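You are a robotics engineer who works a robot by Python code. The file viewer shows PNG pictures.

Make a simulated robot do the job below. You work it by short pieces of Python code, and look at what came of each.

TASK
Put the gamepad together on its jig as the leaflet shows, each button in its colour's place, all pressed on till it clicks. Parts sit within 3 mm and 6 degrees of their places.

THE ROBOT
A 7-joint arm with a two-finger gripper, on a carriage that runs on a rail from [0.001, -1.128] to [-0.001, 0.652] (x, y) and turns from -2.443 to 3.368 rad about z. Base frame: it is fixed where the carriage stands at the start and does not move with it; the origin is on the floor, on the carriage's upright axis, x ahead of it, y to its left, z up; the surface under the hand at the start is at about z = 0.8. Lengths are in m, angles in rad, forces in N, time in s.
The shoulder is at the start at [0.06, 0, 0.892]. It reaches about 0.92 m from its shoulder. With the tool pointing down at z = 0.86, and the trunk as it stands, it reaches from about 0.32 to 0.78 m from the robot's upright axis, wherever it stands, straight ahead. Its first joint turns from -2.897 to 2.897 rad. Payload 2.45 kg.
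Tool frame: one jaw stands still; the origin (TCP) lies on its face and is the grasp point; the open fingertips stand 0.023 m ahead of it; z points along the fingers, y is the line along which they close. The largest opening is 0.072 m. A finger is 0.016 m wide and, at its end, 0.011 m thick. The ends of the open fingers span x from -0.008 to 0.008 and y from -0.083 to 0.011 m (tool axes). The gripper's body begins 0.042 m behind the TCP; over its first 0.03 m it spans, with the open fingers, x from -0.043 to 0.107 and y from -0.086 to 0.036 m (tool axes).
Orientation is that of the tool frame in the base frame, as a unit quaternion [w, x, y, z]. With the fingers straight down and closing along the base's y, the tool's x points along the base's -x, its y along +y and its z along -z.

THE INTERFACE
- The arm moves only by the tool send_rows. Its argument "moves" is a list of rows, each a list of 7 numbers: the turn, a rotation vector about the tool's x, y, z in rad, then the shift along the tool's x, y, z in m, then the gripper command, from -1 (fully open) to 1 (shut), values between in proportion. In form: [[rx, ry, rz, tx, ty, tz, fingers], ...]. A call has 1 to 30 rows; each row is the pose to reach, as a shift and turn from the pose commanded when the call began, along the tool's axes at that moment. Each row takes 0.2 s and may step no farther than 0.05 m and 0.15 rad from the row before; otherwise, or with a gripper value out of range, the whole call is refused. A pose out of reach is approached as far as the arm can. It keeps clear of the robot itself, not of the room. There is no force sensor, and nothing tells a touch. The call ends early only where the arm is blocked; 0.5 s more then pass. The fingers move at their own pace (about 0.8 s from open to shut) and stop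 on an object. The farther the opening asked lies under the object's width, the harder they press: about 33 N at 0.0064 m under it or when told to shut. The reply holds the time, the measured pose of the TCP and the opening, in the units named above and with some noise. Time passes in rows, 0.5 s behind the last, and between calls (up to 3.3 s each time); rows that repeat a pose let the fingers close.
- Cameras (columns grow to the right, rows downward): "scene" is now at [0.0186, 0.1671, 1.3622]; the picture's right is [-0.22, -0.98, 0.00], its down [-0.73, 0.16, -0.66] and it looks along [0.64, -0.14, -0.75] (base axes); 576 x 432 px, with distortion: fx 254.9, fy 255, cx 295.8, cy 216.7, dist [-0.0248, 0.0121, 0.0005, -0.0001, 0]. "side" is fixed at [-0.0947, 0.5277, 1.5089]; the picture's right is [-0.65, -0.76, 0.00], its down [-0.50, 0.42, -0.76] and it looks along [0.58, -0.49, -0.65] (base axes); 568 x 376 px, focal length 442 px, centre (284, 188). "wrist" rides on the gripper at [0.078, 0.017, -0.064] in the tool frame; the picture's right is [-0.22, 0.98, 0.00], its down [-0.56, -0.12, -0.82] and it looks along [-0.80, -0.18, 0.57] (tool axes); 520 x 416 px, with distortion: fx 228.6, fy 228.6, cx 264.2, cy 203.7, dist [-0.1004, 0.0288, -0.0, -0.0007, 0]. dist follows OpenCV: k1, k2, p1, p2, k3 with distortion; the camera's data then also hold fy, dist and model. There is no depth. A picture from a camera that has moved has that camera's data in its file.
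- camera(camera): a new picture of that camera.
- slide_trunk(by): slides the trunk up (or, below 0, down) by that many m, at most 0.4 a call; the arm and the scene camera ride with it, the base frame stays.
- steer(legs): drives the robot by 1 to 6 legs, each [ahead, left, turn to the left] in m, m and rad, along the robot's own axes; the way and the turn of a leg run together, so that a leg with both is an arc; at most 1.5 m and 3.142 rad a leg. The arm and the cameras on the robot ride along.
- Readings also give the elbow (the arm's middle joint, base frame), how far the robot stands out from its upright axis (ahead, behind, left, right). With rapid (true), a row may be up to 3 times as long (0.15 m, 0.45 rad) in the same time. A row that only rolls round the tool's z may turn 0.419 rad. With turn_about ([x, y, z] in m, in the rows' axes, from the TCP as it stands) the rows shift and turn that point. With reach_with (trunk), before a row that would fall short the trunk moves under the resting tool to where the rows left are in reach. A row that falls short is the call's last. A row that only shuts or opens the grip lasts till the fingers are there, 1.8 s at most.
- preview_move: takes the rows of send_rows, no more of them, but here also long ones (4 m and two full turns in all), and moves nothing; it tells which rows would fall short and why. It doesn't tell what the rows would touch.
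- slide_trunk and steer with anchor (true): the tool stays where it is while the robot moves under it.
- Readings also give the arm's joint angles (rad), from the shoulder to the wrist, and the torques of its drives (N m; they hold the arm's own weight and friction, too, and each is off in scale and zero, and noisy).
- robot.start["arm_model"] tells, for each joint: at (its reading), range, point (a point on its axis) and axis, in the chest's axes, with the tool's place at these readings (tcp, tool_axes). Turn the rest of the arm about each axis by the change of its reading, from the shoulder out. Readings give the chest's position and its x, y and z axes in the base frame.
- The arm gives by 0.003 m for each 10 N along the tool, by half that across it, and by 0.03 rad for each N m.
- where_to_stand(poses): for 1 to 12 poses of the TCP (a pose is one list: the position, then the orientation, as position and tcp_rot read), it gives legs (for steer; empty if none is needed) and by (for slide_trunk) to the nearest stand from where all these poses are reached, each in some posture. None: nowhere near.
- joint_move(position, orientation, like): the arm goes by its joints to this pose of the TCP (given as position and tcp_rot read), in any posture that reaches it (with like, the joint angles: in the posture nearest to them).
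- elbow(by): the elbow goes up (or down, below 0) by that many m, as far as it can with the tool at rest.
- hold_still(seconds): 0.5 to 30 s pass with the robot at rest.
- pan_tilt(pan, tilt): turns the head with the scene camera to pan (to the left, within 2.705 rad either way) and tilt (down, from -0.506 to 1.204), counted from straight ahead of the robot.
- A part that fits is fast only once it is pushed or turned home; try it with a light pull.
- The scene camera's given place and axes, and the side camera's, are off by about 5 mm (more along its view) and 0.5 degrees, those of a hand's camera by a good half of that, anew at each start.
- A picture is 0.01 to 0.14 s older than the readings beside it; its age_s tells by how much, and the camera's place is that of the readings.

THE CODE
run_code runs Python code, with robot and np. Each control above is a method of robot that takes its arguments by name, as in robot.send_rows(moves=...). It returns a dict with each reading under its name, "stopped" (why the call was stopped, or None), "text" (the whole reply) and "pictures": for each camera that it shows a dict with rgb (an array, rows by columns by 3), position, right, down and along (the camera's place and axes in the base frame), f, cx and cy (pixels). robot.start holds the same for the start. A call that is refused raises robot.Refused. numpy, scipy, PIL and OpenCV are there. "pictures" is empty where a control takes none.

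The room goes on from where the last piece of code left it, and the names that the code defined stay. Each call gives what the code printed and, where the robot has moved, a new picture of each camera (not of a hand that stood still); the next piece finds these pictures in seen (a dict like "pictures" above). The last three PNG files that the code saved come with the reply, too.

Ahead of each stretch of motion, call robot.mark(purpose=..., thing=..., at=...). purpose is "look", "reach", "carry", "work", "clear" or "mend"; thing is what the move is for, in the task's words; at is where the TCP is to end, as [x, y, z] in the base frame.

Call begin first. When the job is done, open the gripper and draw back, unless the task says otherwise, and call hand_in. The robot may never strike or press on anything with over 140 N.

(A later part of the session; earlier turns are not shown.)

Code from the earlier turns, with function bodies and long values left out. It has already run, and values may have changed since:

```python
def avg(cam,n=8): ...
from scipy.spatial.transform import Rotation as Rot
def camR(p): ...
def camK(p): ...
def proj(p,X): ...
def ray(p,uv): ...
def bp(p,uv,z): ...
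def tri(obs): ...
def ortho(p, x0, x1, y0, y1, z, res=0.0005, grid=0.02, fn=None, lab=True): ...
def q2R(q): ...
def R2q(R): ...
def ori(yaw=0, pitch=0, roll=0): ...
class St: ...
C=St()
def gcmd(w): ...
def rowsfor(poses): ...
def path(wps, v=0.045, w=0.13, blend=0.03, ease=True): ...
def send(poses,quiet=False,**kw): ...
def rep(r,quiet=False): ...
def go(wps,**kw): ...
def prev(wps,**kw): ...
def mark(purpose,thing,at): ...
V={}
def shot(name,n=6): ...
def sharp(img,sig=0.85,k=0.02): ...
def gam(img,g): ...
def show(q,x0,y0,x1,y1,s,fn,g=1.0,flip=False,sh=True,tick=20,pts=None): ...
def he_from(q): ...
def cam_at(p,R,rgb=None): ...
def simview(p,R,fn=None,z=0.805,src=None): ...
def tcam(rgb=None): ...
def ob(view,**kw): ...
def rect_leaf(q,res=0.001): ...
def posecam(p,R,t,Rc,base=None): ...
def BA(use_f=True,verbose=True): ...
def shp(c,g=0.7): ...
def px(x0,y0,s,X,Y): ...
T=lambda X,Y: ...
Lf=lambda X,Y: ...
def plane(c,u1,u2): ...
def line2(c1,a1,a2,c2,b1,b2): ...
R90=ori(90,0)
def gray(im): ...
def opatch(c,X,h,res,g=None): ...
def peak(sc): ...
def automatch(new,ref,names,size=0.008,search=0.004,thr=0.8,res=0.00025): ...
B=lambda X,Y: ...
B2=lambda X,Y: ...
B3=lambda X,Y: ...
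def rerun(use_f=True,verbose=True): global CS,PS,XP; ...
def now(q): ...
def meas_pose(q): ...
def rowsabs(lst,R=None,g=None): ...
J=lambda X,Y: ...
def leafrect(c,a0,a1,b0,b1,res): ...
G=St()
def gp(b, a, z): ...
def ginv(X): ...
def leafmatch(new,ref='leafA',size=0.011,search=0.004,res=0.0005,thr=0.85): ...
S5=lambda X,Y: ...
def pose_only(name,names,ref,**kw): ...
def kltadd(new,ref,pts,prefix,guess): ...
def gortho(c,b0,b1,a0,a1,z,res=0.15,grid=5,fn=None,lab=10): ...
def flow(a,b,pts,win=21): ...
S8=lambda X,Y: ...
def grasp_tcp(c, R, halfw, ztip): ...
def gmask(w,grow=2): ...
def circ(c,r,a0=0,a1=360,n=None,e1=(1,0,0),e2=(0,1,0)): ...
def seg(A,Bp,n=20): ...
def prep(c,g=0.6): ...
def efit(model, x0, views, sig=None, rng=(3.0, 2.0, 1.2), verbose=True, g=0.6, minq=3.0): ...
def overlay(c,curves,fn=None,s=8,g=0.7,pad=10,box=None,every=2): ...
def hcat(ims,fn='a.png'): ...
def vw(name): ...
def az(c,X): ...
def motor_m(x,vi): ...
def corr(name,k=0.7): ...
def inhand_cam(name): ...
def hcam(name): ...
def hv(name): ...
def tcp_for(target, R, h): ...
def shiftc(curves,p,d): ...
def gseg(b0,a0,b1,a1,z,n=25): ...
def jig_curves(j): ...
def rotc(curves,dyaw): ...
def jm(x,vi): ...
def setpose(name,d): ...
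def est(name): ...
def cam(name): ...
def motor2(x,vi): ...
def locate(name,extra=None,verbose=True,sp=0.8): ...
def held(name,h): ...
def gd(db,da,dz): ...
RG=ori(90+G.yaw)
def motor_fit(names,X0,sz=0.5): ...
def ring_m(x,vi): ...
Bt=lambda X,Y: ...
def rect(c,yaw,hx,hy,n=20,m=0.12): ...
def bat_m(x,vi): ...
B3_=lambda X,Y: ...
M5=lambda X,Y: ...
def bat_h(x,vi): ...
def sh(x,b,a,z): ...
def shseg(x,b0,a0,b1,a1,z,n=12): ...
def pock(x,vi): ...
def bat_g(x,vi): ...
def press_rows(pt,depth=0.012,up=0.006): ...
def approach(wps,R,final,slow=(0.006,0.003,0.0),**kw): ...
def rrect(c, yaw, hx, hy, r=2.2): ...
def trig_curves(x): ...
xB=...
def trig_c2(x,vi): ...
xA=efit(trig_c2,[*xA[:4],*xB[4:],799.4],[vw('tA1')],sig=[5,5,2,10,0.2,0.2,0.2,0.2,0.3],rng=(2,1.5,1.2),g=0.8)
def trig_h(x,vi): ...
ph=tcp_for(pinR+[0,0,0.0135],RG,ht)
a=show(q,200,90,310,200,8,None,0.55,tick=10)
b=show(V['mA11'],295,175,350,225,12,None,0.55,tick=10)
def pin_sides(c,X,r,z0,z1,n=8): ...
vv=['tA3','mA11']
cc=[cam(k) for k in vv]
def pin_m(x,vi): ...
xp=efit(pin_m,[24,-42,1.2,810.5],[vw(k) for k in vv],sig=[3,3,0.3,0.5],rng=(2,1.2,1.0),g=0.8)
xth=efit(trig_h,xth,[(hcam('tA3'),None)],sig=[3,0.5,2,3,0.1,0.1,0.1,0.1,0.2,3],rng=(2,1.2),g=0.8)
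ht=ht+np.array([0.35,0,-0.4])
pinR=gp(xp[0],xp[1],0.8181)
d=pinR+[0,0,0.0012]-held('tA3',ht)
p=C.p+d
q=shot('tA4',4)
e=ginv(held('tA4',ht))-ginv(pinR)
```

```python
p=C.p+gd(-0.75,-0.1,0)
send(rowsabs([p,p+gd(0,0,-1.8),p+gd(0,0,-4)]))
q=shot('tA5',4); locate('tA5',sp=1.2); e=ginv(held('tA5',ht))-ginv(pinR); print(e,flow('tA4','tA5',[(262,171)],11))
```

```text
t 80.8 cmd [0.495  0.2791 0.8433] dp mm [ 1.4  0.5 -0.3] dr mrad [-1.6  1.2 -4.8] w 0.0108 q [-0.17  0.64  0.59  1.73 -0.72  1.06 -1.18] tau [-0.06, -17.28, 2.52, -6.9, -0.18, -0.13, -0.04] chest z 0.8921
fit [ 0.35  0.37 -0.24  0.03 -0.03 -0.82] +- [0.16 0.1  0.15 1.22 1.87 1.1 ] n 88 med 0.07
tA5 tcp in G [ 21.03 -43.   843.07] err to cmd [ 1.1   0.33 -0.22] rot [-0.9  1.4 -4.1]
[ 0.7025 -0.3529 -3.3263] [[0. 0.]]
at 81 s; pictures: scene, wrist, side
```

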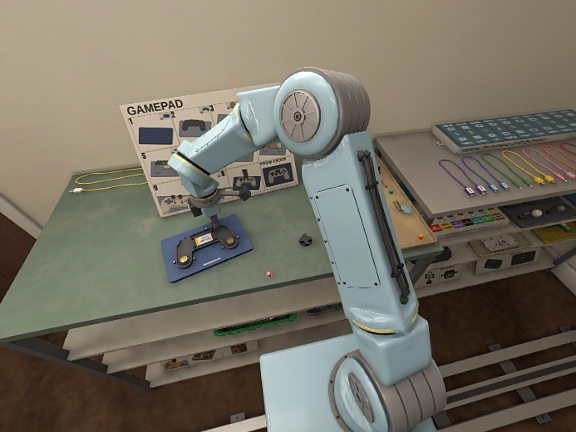

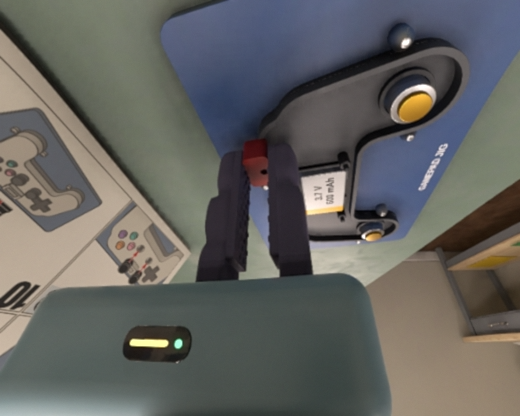

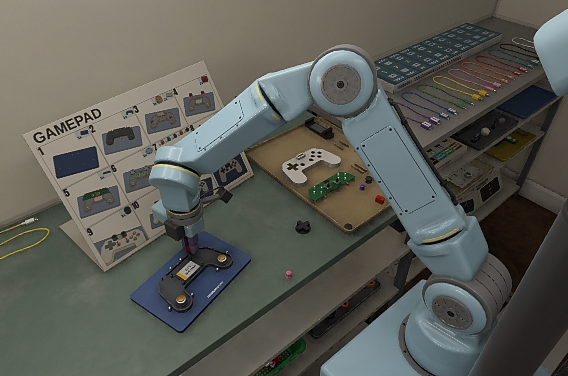

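```python
mark('work','trigger',C.p-[0,0,0.0045])
p=C.p+gd(-0.3,0,-4.4)
send(rowsabs([p+gd(0,0,1.5),p+gd(0,0,-3),p+gd(0,0,-8),p+gd(0,0,-11.5)]))
q=shot('tA6',4); locate('tA6',sp=2); e=ginv(held('tA6',ht)); print(e,flow('tA4','tA6',[(262,171)],11))
send(rowsabs([p+gd(0,0,-5),p+gd(0,0,0),p+gd(0,0,2.2)]))
q=shot('tA7',4); locate('tA7',sp=2); print(ginv(held('tA7',ht)))
print('trigger, battery, post, motor, jig pin, text',flow('tA6','tA7',[(262,171),(322,195),(343,165),(418,115),(400,45),(437,172)],15))
```

```text
t 82.0 cmd [0.4947 0.2791 0.8274] dp mm [ 1.5  0.8 11.6] dr mrad [ 0.8 -5.6 -4.8] w 0.0108 q [-0.17  0.65  0.59  1.74 -0.73  1.04 -1.16] tau [-0.82, -6.49, -0.41, -0.5, -0.04, -0.6, 0.01] chest z 0.8928
fit [-0.42 -0.31  0.13  0.18  0.11 -0.16] +- [0.15 0.09 0.15 1.16 1.87 1.08] n 85 med 0.06
tA6 tcp in G [ 20.53 -42.84 838.24] err to cmd [ 0.89  0.49 10.85] rot [ 0.9 -6.1 -4.2]
[ 23.8639 -41.3081 809.971 ] [[-0.16  0.12]]
t 83.2 cmd [0.4947 0.2791 0.8411] dp mm [ 0.1  0.  -0.3] dr mrad [-1.6  1.2 -4.8] w 0.0108 q [-0.17  0.64  0.59  1.74 -0.72  1.05 -1.17] tau [0.96, -17.52, 3.31, -7.43, -0.04, -0.03, -0.13] chest z 0.8935
fit [ 0.52 -0.56  0.28 -0.17 -0.03 -0.49] +- [0.16 0.1  0.15 1.31 1.91 1.09] n 79 med 0.06
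tA7 tcp in G [ 19.58 -43.56 841.07] err to cmd [-0.06 -0.23 -0.02] rot [-2.2  0.3 -4.7]
[ 22.7203 -42.0598 812.7687]
trigger, battery, post, motor, jig pin, text [[-0.04  0.07]
 [-0.28 -0.03]
 [-0.17 -0.01]
 [-0.06  0.18]
 [-7.05 -1.37]
 [-4.71 -3.04]]
at 83 s; pictures: scene, wrist, side
```

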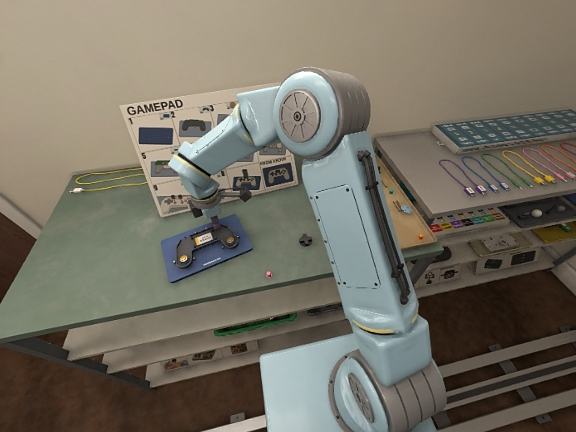

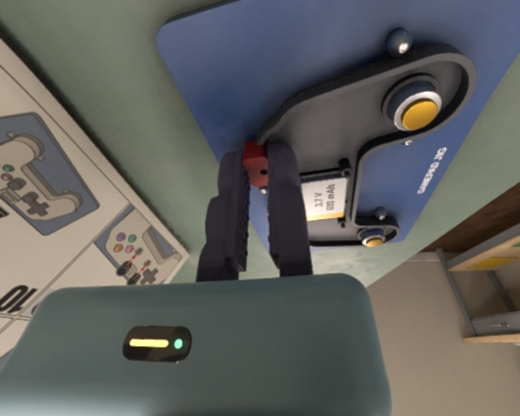

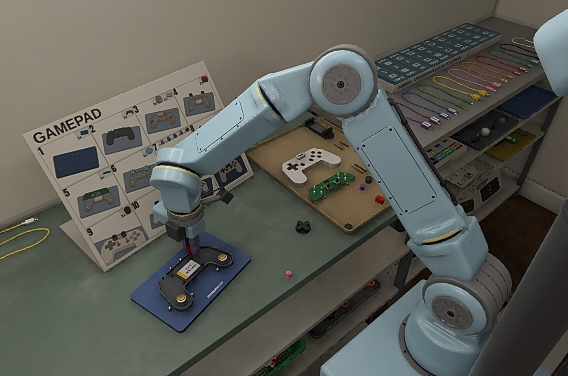

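```python
g1=gcmd(0.018)
mark('clear','trigger',p+[0,0,0.03])
send(rowsabs([p+gd(0.3,0.3,0),p+gd(0.4,0.4,-1.8),[*(p+gd(0.4,0.4,-1.5)),g1],[*(p+gd(-1.2,0.4,1)),g1]]),quiet=True)
cB_=xB[:2]*1e-3; RtB=ori(xB[3]); pt=grasp_tcp(cB_,RtB,0.0095,0.822)
mark('reach','trigger',grasp_tcp(cB_,RtB,0.007,0.8095))
send(approach([(C.p+[0,0,0.035],None,None),(pt+[0.005,0.02,0.035],RtB,gcmd(0.020))],RtB,pt))
q=shot('tB1',8); now(q)
xB2=efit(trig_c2,[*xB[:2],815.6,xB[3],*xA[4:8],803.0],[vw('tB1')],sig=[5,5,2,10,0.1,0.1,0.1,0.1,0.4],rng=(4,2,1.2),g=0.8)
overlay(cam('tB1'),trig_c2(xB2,0),'a.png',s=8,pad=20,every=1);
```

```text
t 89.0 cmd [ 0.3528 -0.1326  0.845 ] dp mm [ 0.7 -1.1  0.3] dr mrad [-1.5 -6.1 -2.3] w 0.0189 q [ 0.53  0.2   0.12  2.39 -0.21  0.64 -0.7 ] tau [0.15, -9.3, -0.99, -5.36, -0.06, -0.15, -0.01] chest z 0.8935
picture reading dp [-1.2 -0.   0.1] dr [-0.7 -2.8  2.5]
fit [ 354.89 -142.24  815.83    8.67    9.98    5.92    2.61    1.66  803.08] +- [0.32 0.09 0.36 0.88 0.08 0.06 0.08 0.07 0.38] n 65 med 0.10
at 89 s; pictures: scene, wrist, side, a.png
```

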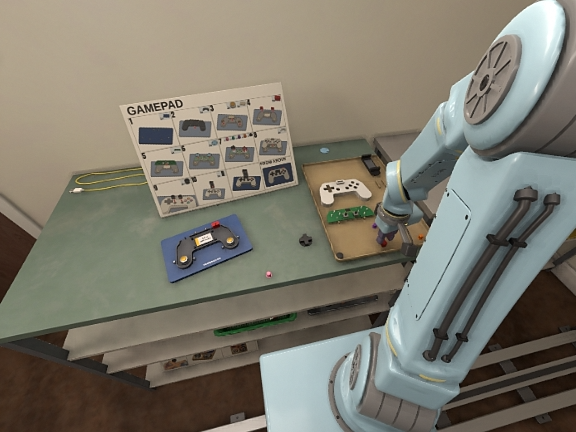

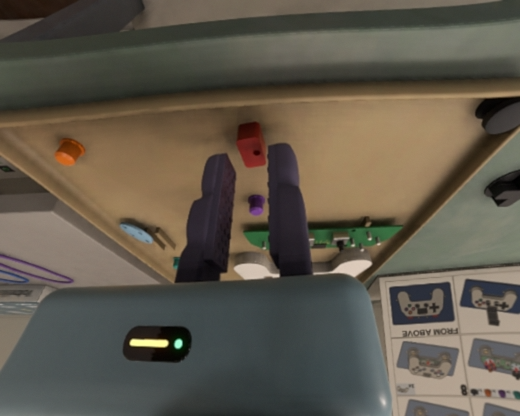

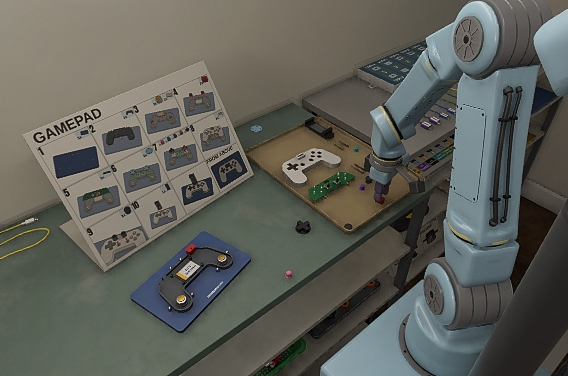

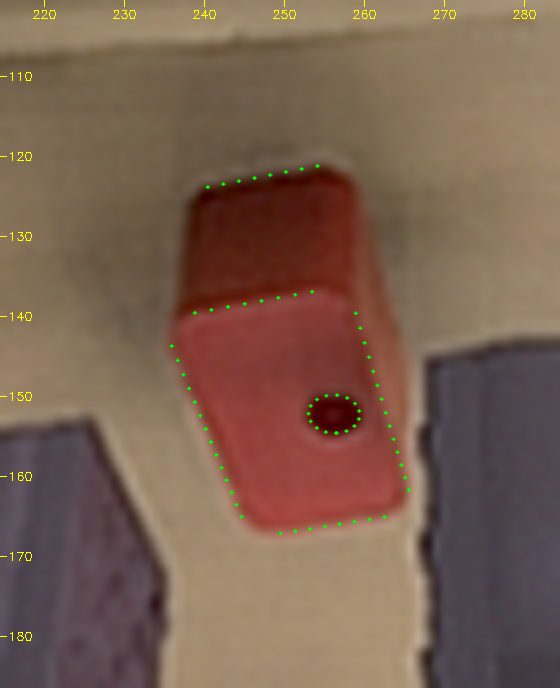

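```python
p=grasp_tcp(xB2[:2]*1e-3,RtB,0.0072,xB2[2]*1e-3-0.0062)+corr('tB1',0.5)
send(rowsabs([p+[0,0,0.007],p+[0,0,0.003],p,[*p,1.0]]))
q=shot('tB2',6); now(q); zexp=(xB2[2]*1e-3-est('tB2')[0][2])*1e3; print('expected Z',zexp)
xth=efit(trig_h,[0.5,-5.7,zexp,0,*xth[4:9],0],[(hcam('tB2'),None)],sig=[3,0.5,0.6,3,0.1,0.1,0.1,0.1,0.1,3],rng=(5,3,2,1.2),g=0.8)
ht=np.array([xth[0],xth[1]+xth[6],xth[2]-xth[8]]); print(ht)
pinL=gp(23.3,42.3,0.8181)
ph=tcp_for(pinL+[0,0,0.0135],RG,ht)
mark('carry','trigger',tcp_for(pinL-[0,0,0.0075],RG,ht))
send(approach([(C.p+[0.003,0.003,0.045],None,None),(ph+[-0.004,-0.012,0.025],RG,None)],RG,ph))
q=shot('tB3',8); locate('tB3',sp=1.2)
a=show(q,200,60,340,200,7,None,0.55,tick=10); hcat([a,overlay(hcam('tB3'),trig_h(xth,0),s=8,pad=14,every=1,g=0.55)])
```

```text
t 90.6 cmd [ 0.3539 -0.135   0.8326] dp mm [ 0.4  0.2 -0.6] dr mrad [-1.5 -6.1 -2.3] w 0.0107 q [ 0.58  0.24  0.17  2.4  -0.23  0.59 -0.65] tau [0.71, -10.08, -0.81, -5.43, -0.03, -0.03, -0.1] chest z 0.8929
picture reading dp [-1.4 -0.6 -1.5] dr [-0.1 -0.5  3.4]
expected Z -16.11605817960704
fit [ -0.46  -5.79 -15.99  -1.49   9.98   5.87   2.59   1.65  12.62  -0.01] +- [0.44 0.18 0.45 1.6  0.09 0.1  0.1  0.07 0.1  0.7 ] n 40 med 0.07
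[ -0.4591  -3.2037 -28.6117]
t 94.7 cmd [0.4721 0.3621 0.8602] dp mm [ 0.6 -0.7  0.2] dr mrad [-1.6  1.2  2.4] w 0.0107 q [-0.33  0.69  0.61  1.59 -0.77  1.18 -1.09] tau [0.42, -18.12, 3.35, -7.47, -0.07, -0.11, -0.03] chest z 0.8928
code34:35: RuntimeWarning: invalid value encountered in cast
  if m is not None: ok&=~m[np.clip(uv[:,1].round().astype(int),0,H-1),np.clip(uv[:,0].round().astype(int),0,W-1)]
fit [ 0.2   0.77 -0.02  0.19  0.12  0.21] +- [0.2  0.34 0.16 1.77 1.79 1.55] n 62 med 0.06
tB3 tcp in G [ 20.57  43.46 860.03] err to cmd [ 0.47  0.7  -0.18] rot [-2.   0.3  1.9]
at 95 s; pictures: scene, wrist, side, a.png
```

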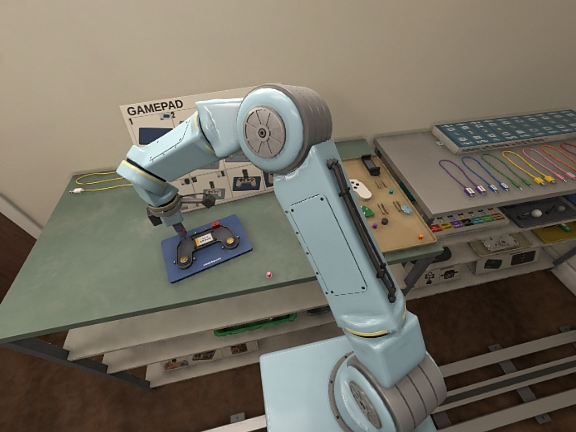

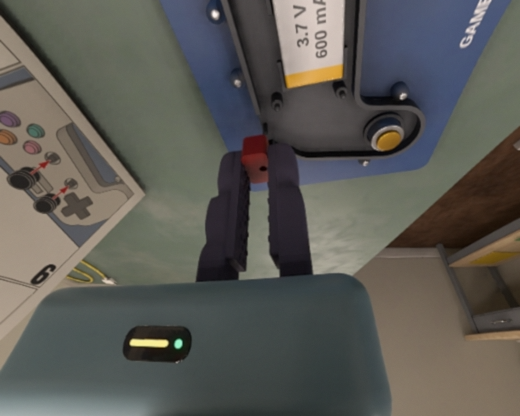

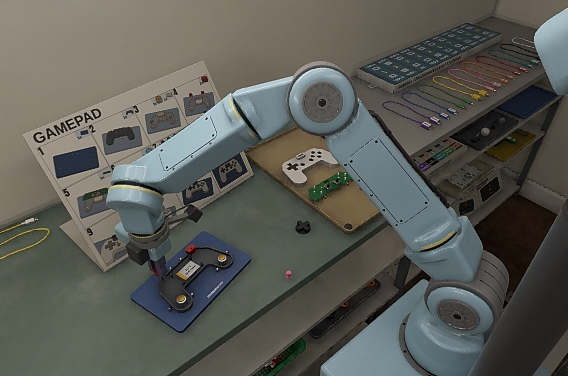

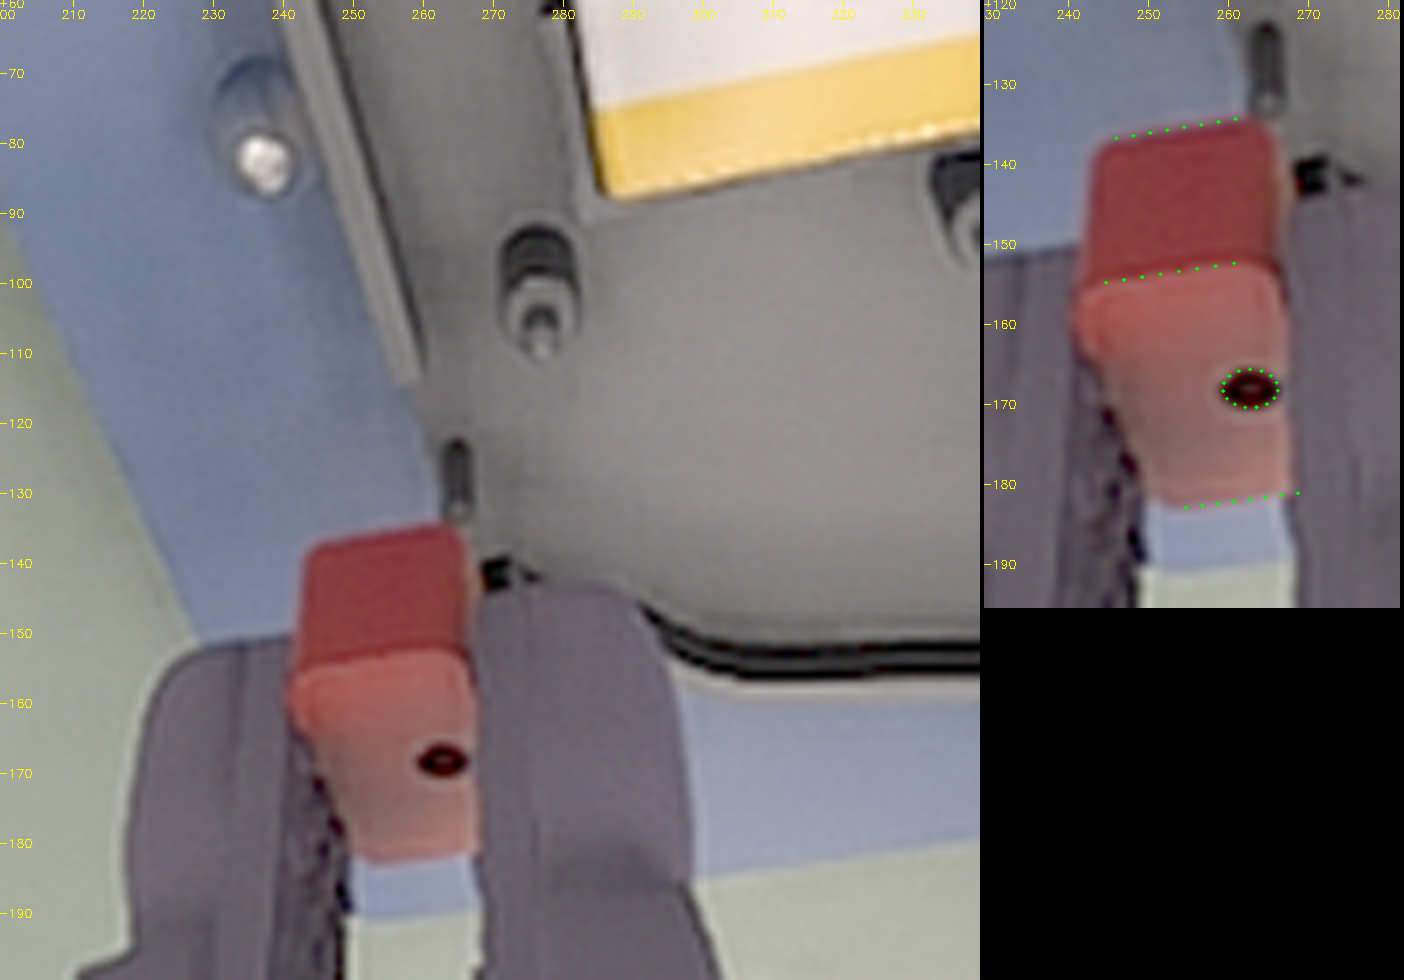

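```python
cc=[cam('tB3')]
xp=efit(pin_m,[23.3,42,1.24,810.4],[vw('tB3')],sig=[3,3,0.05,0.1],rng=(2,1.2,1.0),g=0.8)
print('tip',ginv(bp(cc[0],px(200,60,7,458,511),0.8181)),'post',ginv(bp(cc[0],px(200,60,7,541,345),0.821)),'held',ginv(held('tB3',ht)))
pinL=gp(xp[0],xp[1],0.8181)
d=pinL+[0,0,0.0012]-held('tB3',ht); p=C.p+d+gd(-0.2,0,0)
send(rowsabs([p+[0,0,0.007],p+[0,0,0.003],p]))
q=shot('tB4',4); locate('tB4'); e=ginv(held('tB4',ht))-ginv(pinL); print(e)
```

```text
fit [ 22.56  42.52   1.26 810.4 ] +- [0.1  0.2  0.04 0.1 ] n 21 med 0.08
tip [ 22.4725  42.4164 818.1   ] post [ 13.4107  27.7421 821.    ] held [ 23.7501  42.9557 831.4211]
t 95.6 cmd [0.4709 0.3613 0.8481] dp mm [1.1 0.5 0. ] dr mrad [-1.2 -1.6  2.4] w 0.0107 q [-0.32  0.71  0.63  1.61 -0.8   1.16 -1.06] tau [0.52, -18.88, 3.79, -7.03, -0.02, -0.15, -0.02] chest z 0.8925
fit [ 0.51  0.36 -0.13 -0.04  0.07  0.22] +- [0.19 0.32 0.15 1.7  1.75 1.56] n 60 med 0.07
tB4 tcp in G [ 19.38  42.95 847.8 ] err to cmd [ 0.67  0.62 -0.29] rot [-2.2 -0.5  2.2]
[ 0.0206 -0.0941  1.0869]
at 96 s; pictures: scene, wrist, side
```

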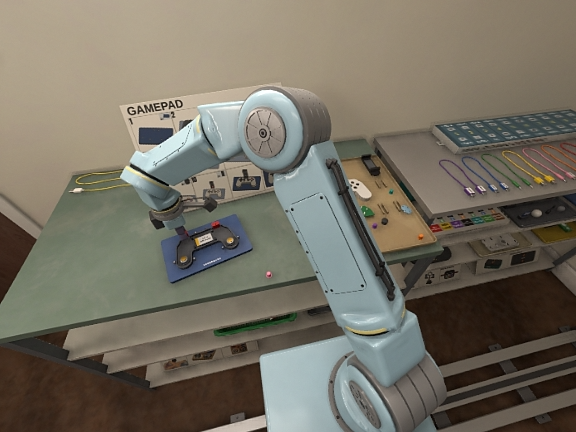

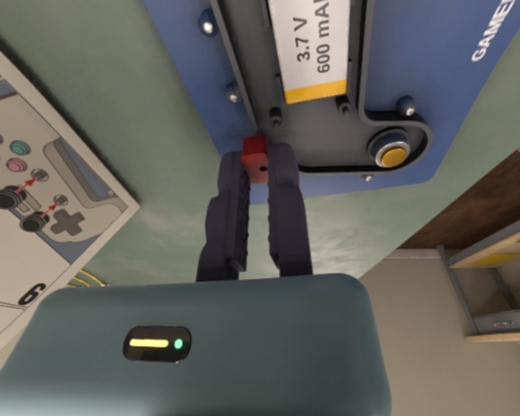

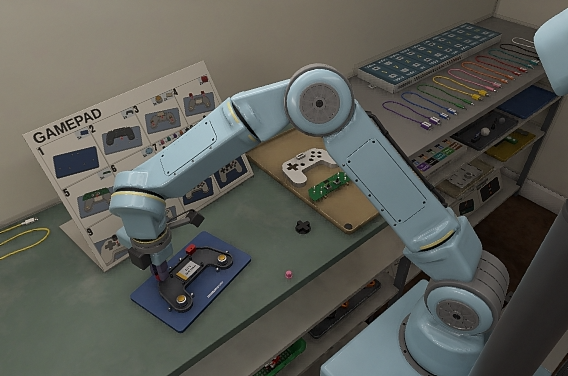

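```python
p=C.p+gd(-0.1,0,0)
send(rowsabs([p+gd(0,0,-2),p+gd(0,0,-5)]))
q=shot('tB5',3); locate('tB5',sp=1.2); e=ginv(held('tB5',ht))-ginv(pinL); print(e)
if e[2]<-2.5:
    mark('work','trigger',C.p-[0,0,0.004])
    p=C.p+gd(0,0,-(7.9+e[2]))
    send(rowsabs([p+gd(0,0,1),p+gd(0,0,-3),p+gd(0,0,-8),p+gd(0,0,-11.5)]))
    q=shot('tB6',3); locate('tB6',sp=2); print(ginv(held('tB6',ht)))
    send(rowsabs([p+gd(0,0,-5),p+gd(0,0,0),p+gd(0,0,1.5)]))
    q=shot('tB7',3); locate('tB7',sp=2); print(ginv(held('tB7',ht)))
    print('trigger, battery, post, motor, jig pin, text',flow('tB6','tB7',[(262,168),(318,60),(346,115),(398,168),(415,120),(490,65)],15))
```

```text
t 96.3 cmd [0.4708 0.3613 0.8431] dp mm [ 0.   1.3 -1.1] dr mrad [-1.6  1.2  2.4] w 0.0107 q [-0.32  0.72  0.63  1.61 -0.8   1.14 -1.05] tau [0.17, -18.35, 3.59, -6.87, -0.09, -0.11, 0.01] chest z 0.8925
fit [ 0.44  0.24 -0.05 -0.26 -0.05  0.08] +- [0.19 0.34 0.15 1.74 1.76 1.59] n 58 med 0.05
tB5 tcp in G [ 19.09  43.   842.38] err to cmd [ 0.48  0.67 -0.71] rot [-1.8  0.8  2.1]
[-0.3008 -0.0184 -4.337 ]
t 97.3 cmd [0.4708 0.3613 0.828 ] dp mm [-0.6  0.3 11. ] dr mrad [ 5.5 -9.2  5.2] w 0.0107 q [-0.32  0.72  0.62  1.62 -0.8   1.12 -1.03] tau [-0.09, -7.44, -0.87, 0.5, 0.0, 0.08, -0.11] chest z 0.8929
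fit [ 0.59  0.14  0.32 -0.1   0.13 -0.43] +- [0.19 0.35 0.15 1.79 1.76 1.62] n 57 med 0.07
tB6 tcp in G [ 18.93  43.22 838.6 ] err to cmd [ 0.32  0.89 10.57] rot [ 4.5 -9.1  2.4]
[ 22.4188  42.8214 810.0233]
t 98.3 cmd [0.4708 0.3613 0.841 ] dp mm [ 0.8 -0.4 -1.1] dr mrad [0.  0.  2.4] w 0.0107 q [-0.32  0.72  0.62  1.61 -0.79  1.14 -1.04] tau [0.79, -18.85, 4.2, -7.52, -0.03, 0.04, -0.16] chest z 0.8928
fit [ 0.13  0.94 -0.66 -0.09  0.2  -0.38] +- [0.19 0.35 0.15 1.77 1.77 1.6 ] n 58 med 0.06
tB7 tcp in G [ 19.17  43.38 839.42] err to cmd [ 0.57  1.06 -1.61] rot [-1.2  0.1  2.2]
[ 22.3653  42.8984 810.8098]
trigger, battery, post, motor, jig pin, text [[-0.    0.05]
 [ 0.06 -0.34]
 [-0.07 -0.3 ]
 [-0.02 -0.52]
 [-1.19 -2.3 ]
 [-2.88 -2.33]]
at 98 s; pictures: scene, wrist, side
```

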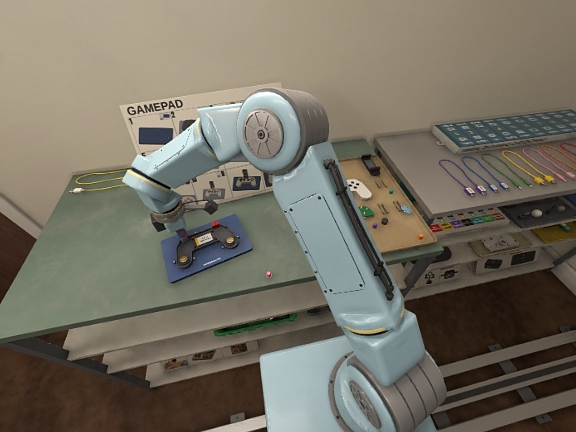

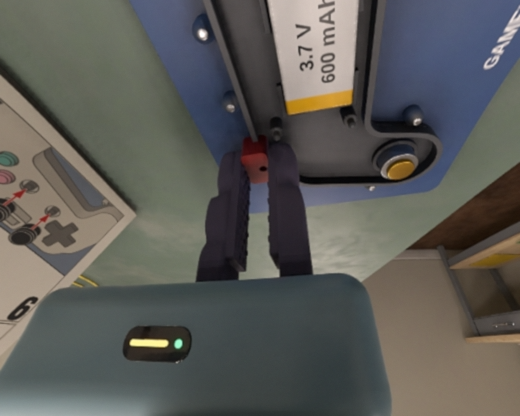

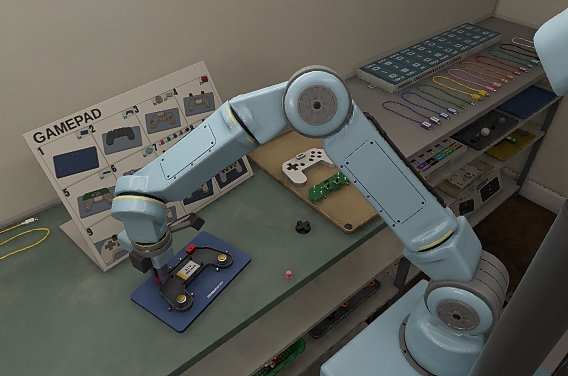

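```python
g1=gcmd(0.018)
mark('clear','trigger',p+[0,0,0.03])
send(rowsabs([p+gd(0,0,-1.2),[*(p+gd(0,0,-1.2)),g1],[*(p+gd(-1.3,0,1.5)),g1]]),quiet=True)
pp=np.array([0.4440,-0.0902,0.848])
mark('reach','circuit board',[0.447,-0.0902,0.833])
send(approach([(C.p+[0,0,0.035],None,None),(pp+[0,0.03,0.03],R90,gcmd(0.050))],R90,pp))
q=shot('pc1',8); now(q)
show(q,130,0,330,230,5,'a.png',0.7,tick=10);
```

```text
t 102.7 cmd [ 0.444  -0.0902  0.848 ] dp mm [ 1.   1.1 -0.1] dr mrad [ 2.8 -0.   2.8] w 0.0496 q [ 0.69  0.38  0.56  2.16 -0.52  0.79 -1.7 ] tau [0.38, -12.21, 1.07, -6.34, -0.05, -0.21, -0.07] chest z 0.8931
picture reading dp [ 0.3  2.6 -0.5] dr [ 2.6 -1.4  2.7]
at 103 s; pictures: scene, wrist, side, a.png
```

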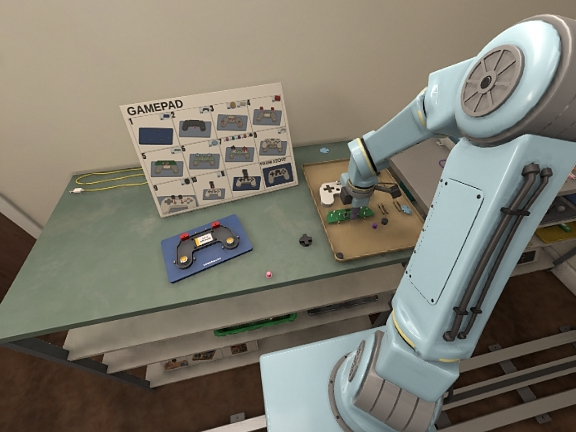

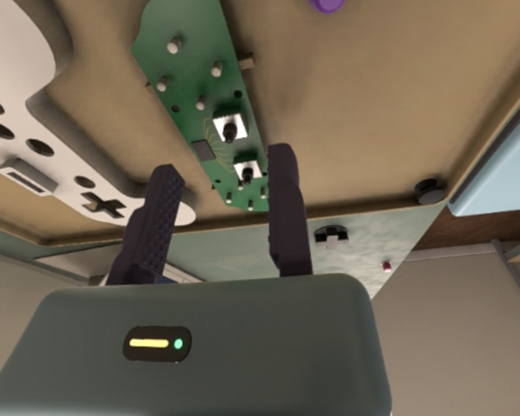

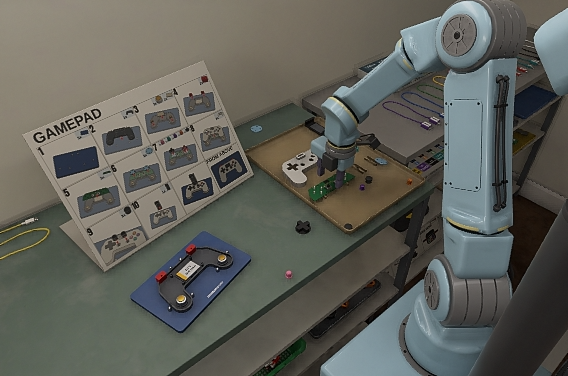

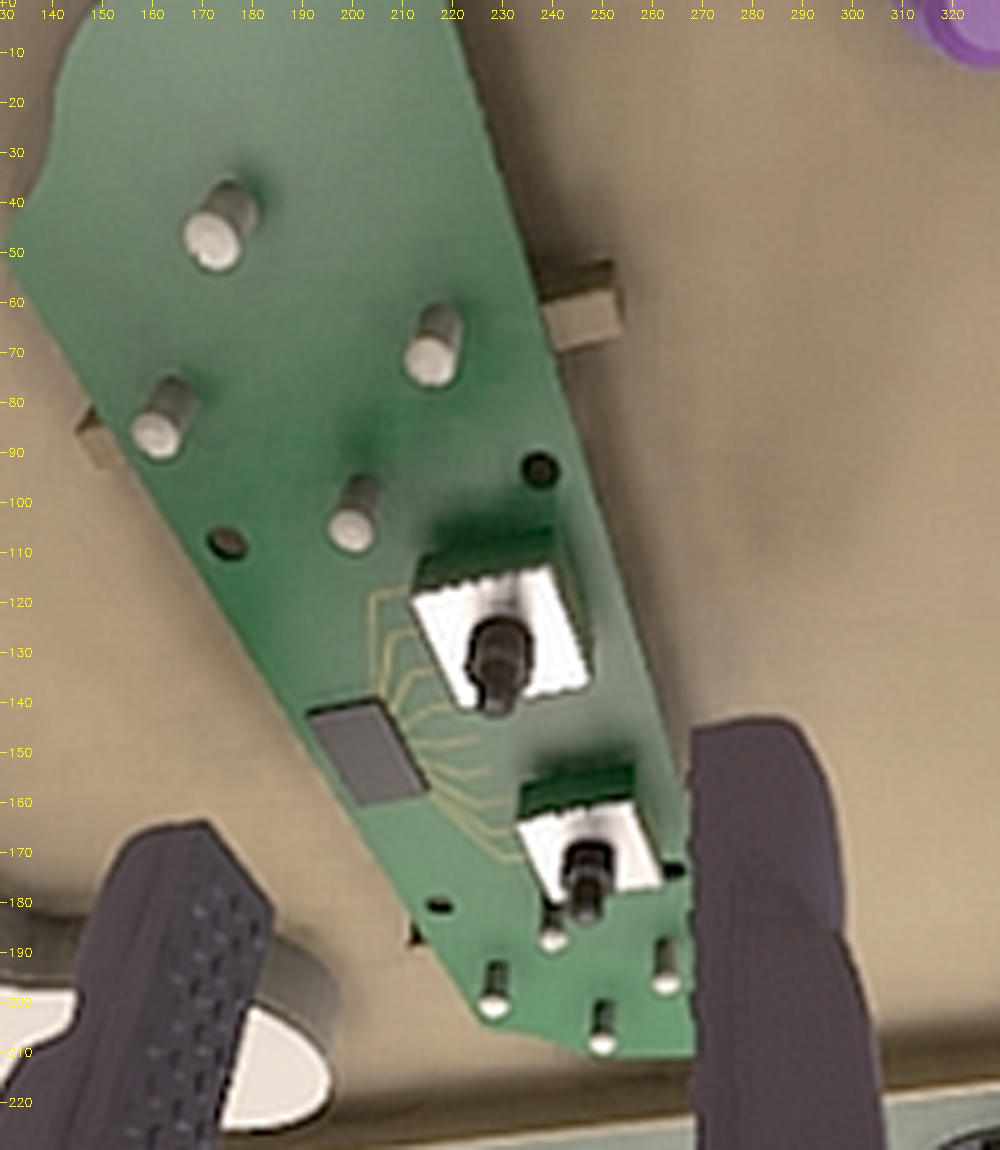

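```python
vs=['pc1','mB1','mB2','trayA','start']
def pl(x,b,a,z):
    c,s=np.cos(np.radians(x[2])),np.sin(np.radians(x[2])); b=np.asarray(b,float);a=np.asarray(a,float)
    return np.stack([x[0]+c*b-s*a,x[1]+s*b+c*a,z+0*b],-1)*1e-3
def pcb_curves(x,c=None):
    # x: x,y,yaw,ztop, pin height, cluster b, cluster a, pin offset, pin r, hole r, hole a, rear hole b, front hole b, rear edge, front edge
    z=x[3]; cs=[]
    for sg in(1,-1):
        for db,da in((1,0),(-1,0),(0,1),(0,-1)):
            X=pl(x,x[5]+db*x[7],sg*x[6]+da*x[7],z+x[4]); cs.append(circ(X,x[8]*1e-3,n=12))
        for b in(x[11],x[12]): cs.append(circ(pl(x,b,sg*x[10],z),x[9]*1e-3,n=12))
    cs.append(pl(x,np.full(30,x[13]),np.linspace(-50,50,30),z)); cs.append(pl(x,np.full(30,x[14]),np.linspace(-65,65,30),z))
    return cs
def pm_(x,vi): return shiftc(pcb_curves(x),est(vs[vi])[0],x[15+6*vi:21+6*vi])
x0=[470.2,-90.1,0,811.3,6.5,-1,41,12,2,1.6,27,14,-17,19,-22]
x=efit(pm_,x0+[0]*30,[vw(k) for k in vs],sig=[3,3,2,2,2,2,2,2,1,1,2,0.01,2,2,2]+[0.6,0.6,0.6,1.8,1.8,1.8]*5,rng=(3,2,1.5,1.2),verbose=False,g=0.8)
print(np.round(x[:15],2)); print(np.round(x[15:].reshape(-1,6),2)); PCB=x[:15].copy()
for i,k in enumerate(vs): setpose(k,x[15+6*i:21+6*i])
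hcat([overlay(cam(k),pcb_curves(PCB),s=4,every=1,box=b) for k,b in [('pc1',(130,20,290,220)),('mB1',(0,20,180,220))]])
```

```text
[469.89 -89.92   0.09 811.04   6.93  -1.24  41.11  11.99   1.79   1.7   27.04  14.   -17.1   18.35 -21.21]
[[ 0.15  0.56 -0.3  -0.01  0.11  0.74]
 [ 0.21 -0.29  0.51  0.63 -0.54 -0.92]
 [ 0.04 -0.54 -0.02  0.16 -0.33 -0.64]
 [-0.1   0.09 -0.06 -0.14 -0.14 -0.07]
 [-0.28  0.19 -0.1   0.34  0.78  0.49]]
at 103 s; pictures: a.png
```

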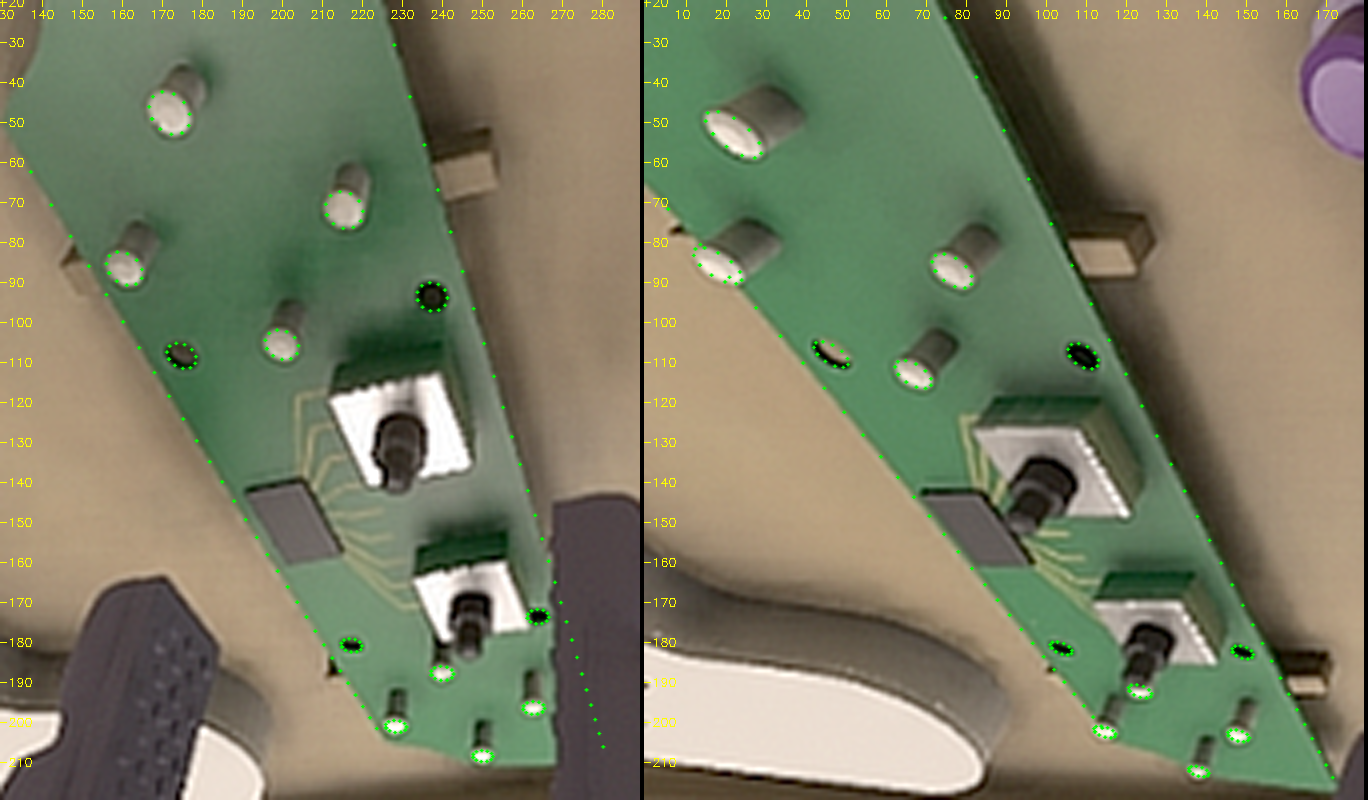

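```python
p=pl(PCB,PCB[14]-1.1,0,PCB[3]-2.5+24.2)+corr('pc1',0.6); print(p,corr('pc1',1))
send(rowsabs([[*(p+[0,0,0.009]),gcmd(0.046)],[*(p+[0,0,0.004]),gcmd(0.046)],[*p,gcmd(0.046)],[*p,1.0]]))
q=shot('pc2',8); now(q)
def tilt(curves,c,rx,ry):
    Rp=Rot.from_euler('xy',[rx,ry],degrees=True).as_matrix(); c=np.array(c)*1e-3; return [c+(k-c)@Rp.T for k in curves]
def pcb_h(x,vi): return tilt(pcb_curves([*x[:4],*PCB[4:]]),[x[0],x[1],x[3]],x[4],x[5])
xph=efit(pcb_h,[0,-20.8,-90,-21.7,0,0],[hv('pc2')],sig=[3,1,3,2,2,2],rng=(4,2.5,1.5,1.2),g=0.8)
overlay(hcam('pc2'),pcb_h(xph,0),'a.png',s=4,every=1,box=(120,0,320,240));
```

```text
[ 0.4473 -0.091   0.833 ] [-0.0004 -0.0017  0.0005]
t 104.3 cmd [ 0.4473 -0.091   0.833 ] dp mm [ 0.4  0.8 -0.2] dr mrad [ 2.8 -0.   2.8] w 0.0379 q [ 0.67  0.41  0.54  2.17 -0.54  0.75 -1.66] tau [0.75, -12.42, 1.2, -6.05, 0.0, -0.09, -0.12] chest z 0.8931
picture reading dp [-1.  -0.2 -1.3] dr [ 3.8 -2.3  3.3]
fit [ -0.2  -20.59 -89.73 -20.46   0.19   0.25] +- [0.12 0.09 0.08 0.15 0.24 0.12] n 156 med 0.15
at 104 s; pictures: scene, wrist, side, a.png
```

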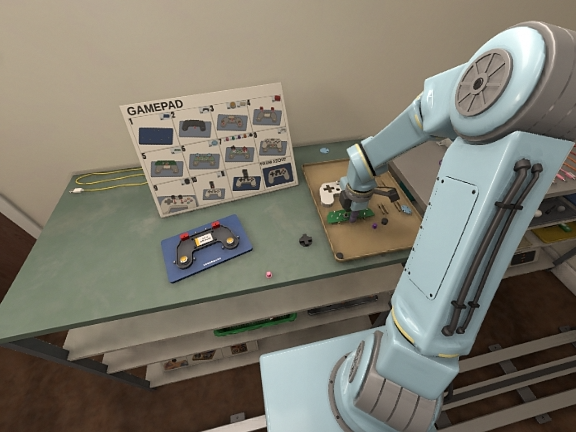

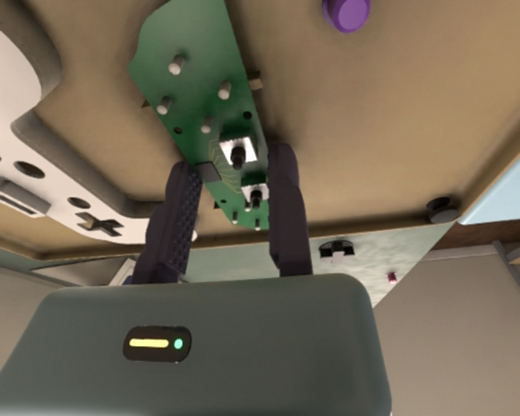

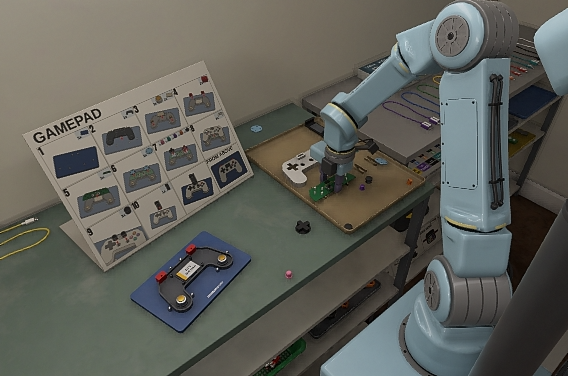

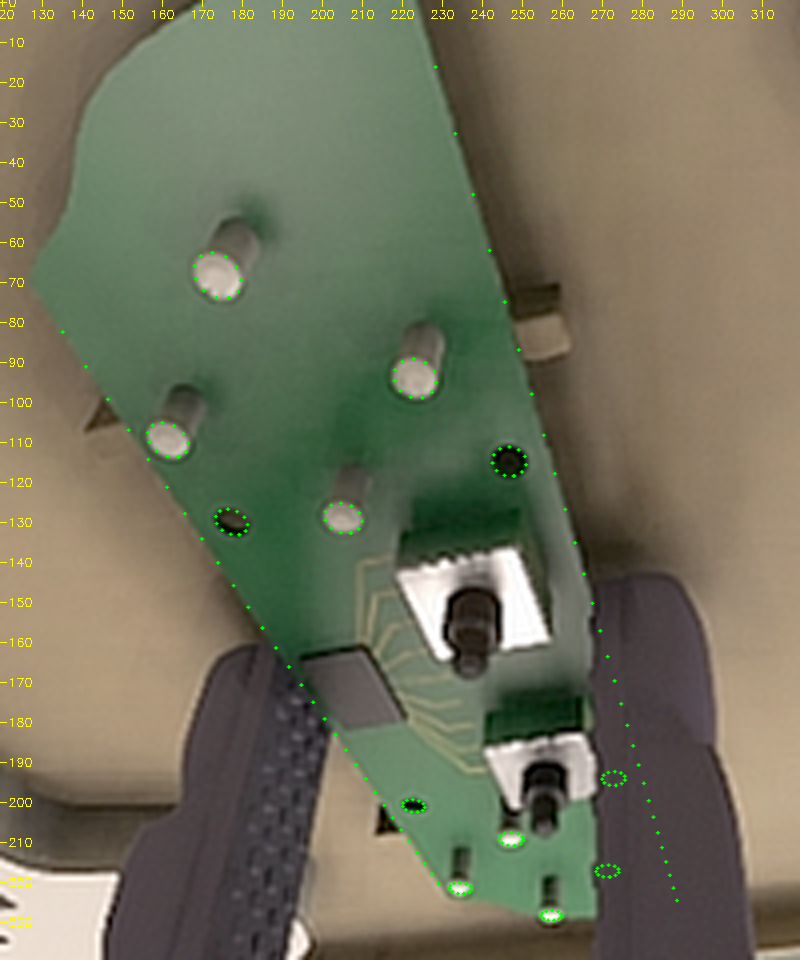

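```python
def shcirc(x,b,a,z,r,a0,a1,n=None):
    return circ(sh(x,b,a,z),r*1e-3,a0+G.yaw+x[2],a1+G.yaw+x[2],n)
def shell_curves(x,m,c,posts=True,bridge=True):
    # x: b,a,yaw of the shell on the jig; m: wall top z, end centre b,a, outer r, wall t, front, rear, shoulder z, shoulder r, outer side a at b=-35 and -5
    z=m[0]; cs=[]
    for sg in(1,-1):
        cs+=[shcirc(x,m[1],sg*m[2],z,m[3],110,250),shcirc(x,m[1],sg*m[2],z,m[3]-m[4],110,250)]
        cs+=[shseg(x,-35,sg*m[9],-5,sg*m[10],z),shseg(x,-35,sg*(m[9]-m[4]),-5,sg*(m[10]-m[4]),z)]
    if bridge: cs+=[shseg(x,m[5],-28,m[5],28,z,20),shseg(x,m[6],-28,m[6],28,z,20),shseg(x,m[6]-m[4],-28,m[6]-m[4],28,z,20)]
    if posts:
        for b in(14,-17.1):
            for a in(27.04,-27.04):
                X=sh(x,b,a,m[7]); an=az(c,X); cs.append(circ(X,m[8]*1e-3,an-75,an+75,8))
    return cs
vs=['mB5','bt3','bs8','tA3']; cc=[cam(k) for k in vs]
def sm(x,vi): return shell_curves(x[11+3*[0,0,1,2][vi]:14+3*[0,0,1,2][vi]],x[:11],cc[vi])
x=efit(sm,[816.1,-46.5,60,18,2.3,-26,25.5,817.3,3,76.5,71.5, -0.5,0.2,0.6, -0.5,0,0, -0.5,0.5,0.3],[vw(k) for k in vs],sig=[2]*11+[1.5]*9,rng=(2,1.5,1.2),g=0.6)
SHM=x[:11].copy()
hcat([overlay(cc[i],sm(x,i),s=3,every=1,box=b,g=0.55) for i,b in [(1,(0,0,430,200)),]]+[overlay(cc[0],sm(x,0),s=3,every=1,box=(140,0,340,200),g=0.55)])
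```

```text
fit [816.03 -45.75  59.93  18.98   2.58 -25.95  25.88 817.23   2.32  77.18  71.54  -0.6    0.34   0.66  -0.23  -0.09  -0.21  -0.54   0.34   0.52] +- [0.08 0.16 0.06 0.11 0.04 0.1  0.12 0.24 0.14 0.09 0.1  0.1  0.06 0.05 0.11 0.09 0.07 0.12 0.11 0.08] n 562 med 0.12
at 104 s; pictures: a.png
```

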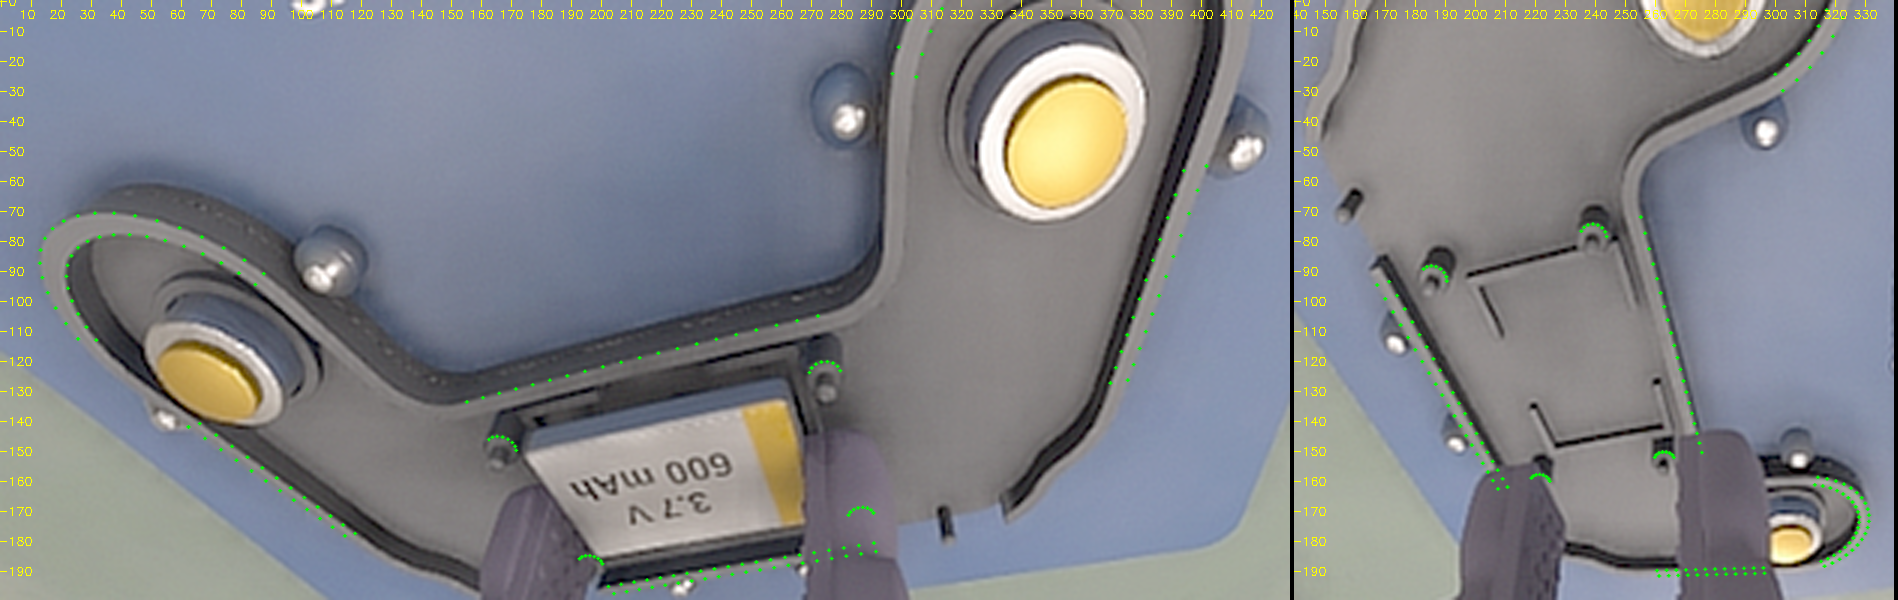

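```python
def yaw_of(R): return np.degrees(np.arctan2(-R[1,0],-R[0,0]))
hp=np.array([xph[0],xph[1],xph[3]-1.6]); Rp_=ori(G.yaw+0.55-xph[2])
ph=tcp_for(gp(-0.7,0.4,0.8243),Rp_,hp)
mark('carry','circuit board',tcp_for(gp(-0.7,0.4,0.8173),Rp_,hp))
send(approach([(C.p+[0,0,0.042],None,None),(ph+[-0.002,-0.012,0.03],Rp_,None)],Rp_,ph,v=0.04))
q=shot('pc3',8); locate('pc3',sp=1.2)
xph=efit(pcb_h,xph,[hv('pc3')],sig=[3,1,3,2,2,2],rng=(2,1.5,1.2),g=0.8); hp=np.array([xph[0],xph[1],xph[3]-1.6])
c3=cam('pc3')
def shell_part(x,c):
    cs=shell_curves(x,SHM,c,posts=False,bridge=False); return [cs[0],cs[1],cs[4],cs[5],shseg(x,SHM[5],-28,SHM[5],-12,SHM[0],8)]
xs=efit(lambda x,vi:shell_part(x,c3),[-0.7,0.4,0.55],[vw('pc3')],sig=[1,1,1],rng=(2,1.5,1.2))
print('pcb',ginv(held('pc3',hp)),yaw_of(est('pc3')[1])+xph[2]-G.yaw)
overlay(c3,shell_part(xs,c3),'a.png',s=4,every=1,box=(100,0,380,240),g=0.55);
```

```text
t 107.8 cmd [0.4436 0.3103 0.8464] dp mm [-0.1  0.3 -0.1] dr mrad [-1.2 -1.6  0.3] w 0.0379 q [-0.22  0.6   0.66  1.82 -0.74  1.03 -1.02] tau [0.58, -16.1, 3.04, -6.68, -0.07, -0.15, -0.05] chest z 0.893
fit [-0.08  0.61 -0.29  1.08 -0.02 -1.2 ] +- [0.21 0.46 0.1  1.41 1.77 1.16] n 79 med 0.06
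pc3 tcp in G [-20.98   1.69 846.18] err to cmd [ 0.3   1.18 -0.18] rot [-0.8 -0.4 -1.2]
fit [ -0.31 -20.54 -89.77 -20.37   0.08   0.36] +- [0.12 0.09 0.08 0.15 0.25 0.12] n 150 med 0.17
fit [-0.41  0.21  0.53] +- [0.07 0.19 0.11] n 51 med 0.10
pcb [ -0.4368   1.4322 824.2127] 0.4427534735978593
at 108 s; pictures: scene, wrist, side, a.png
```

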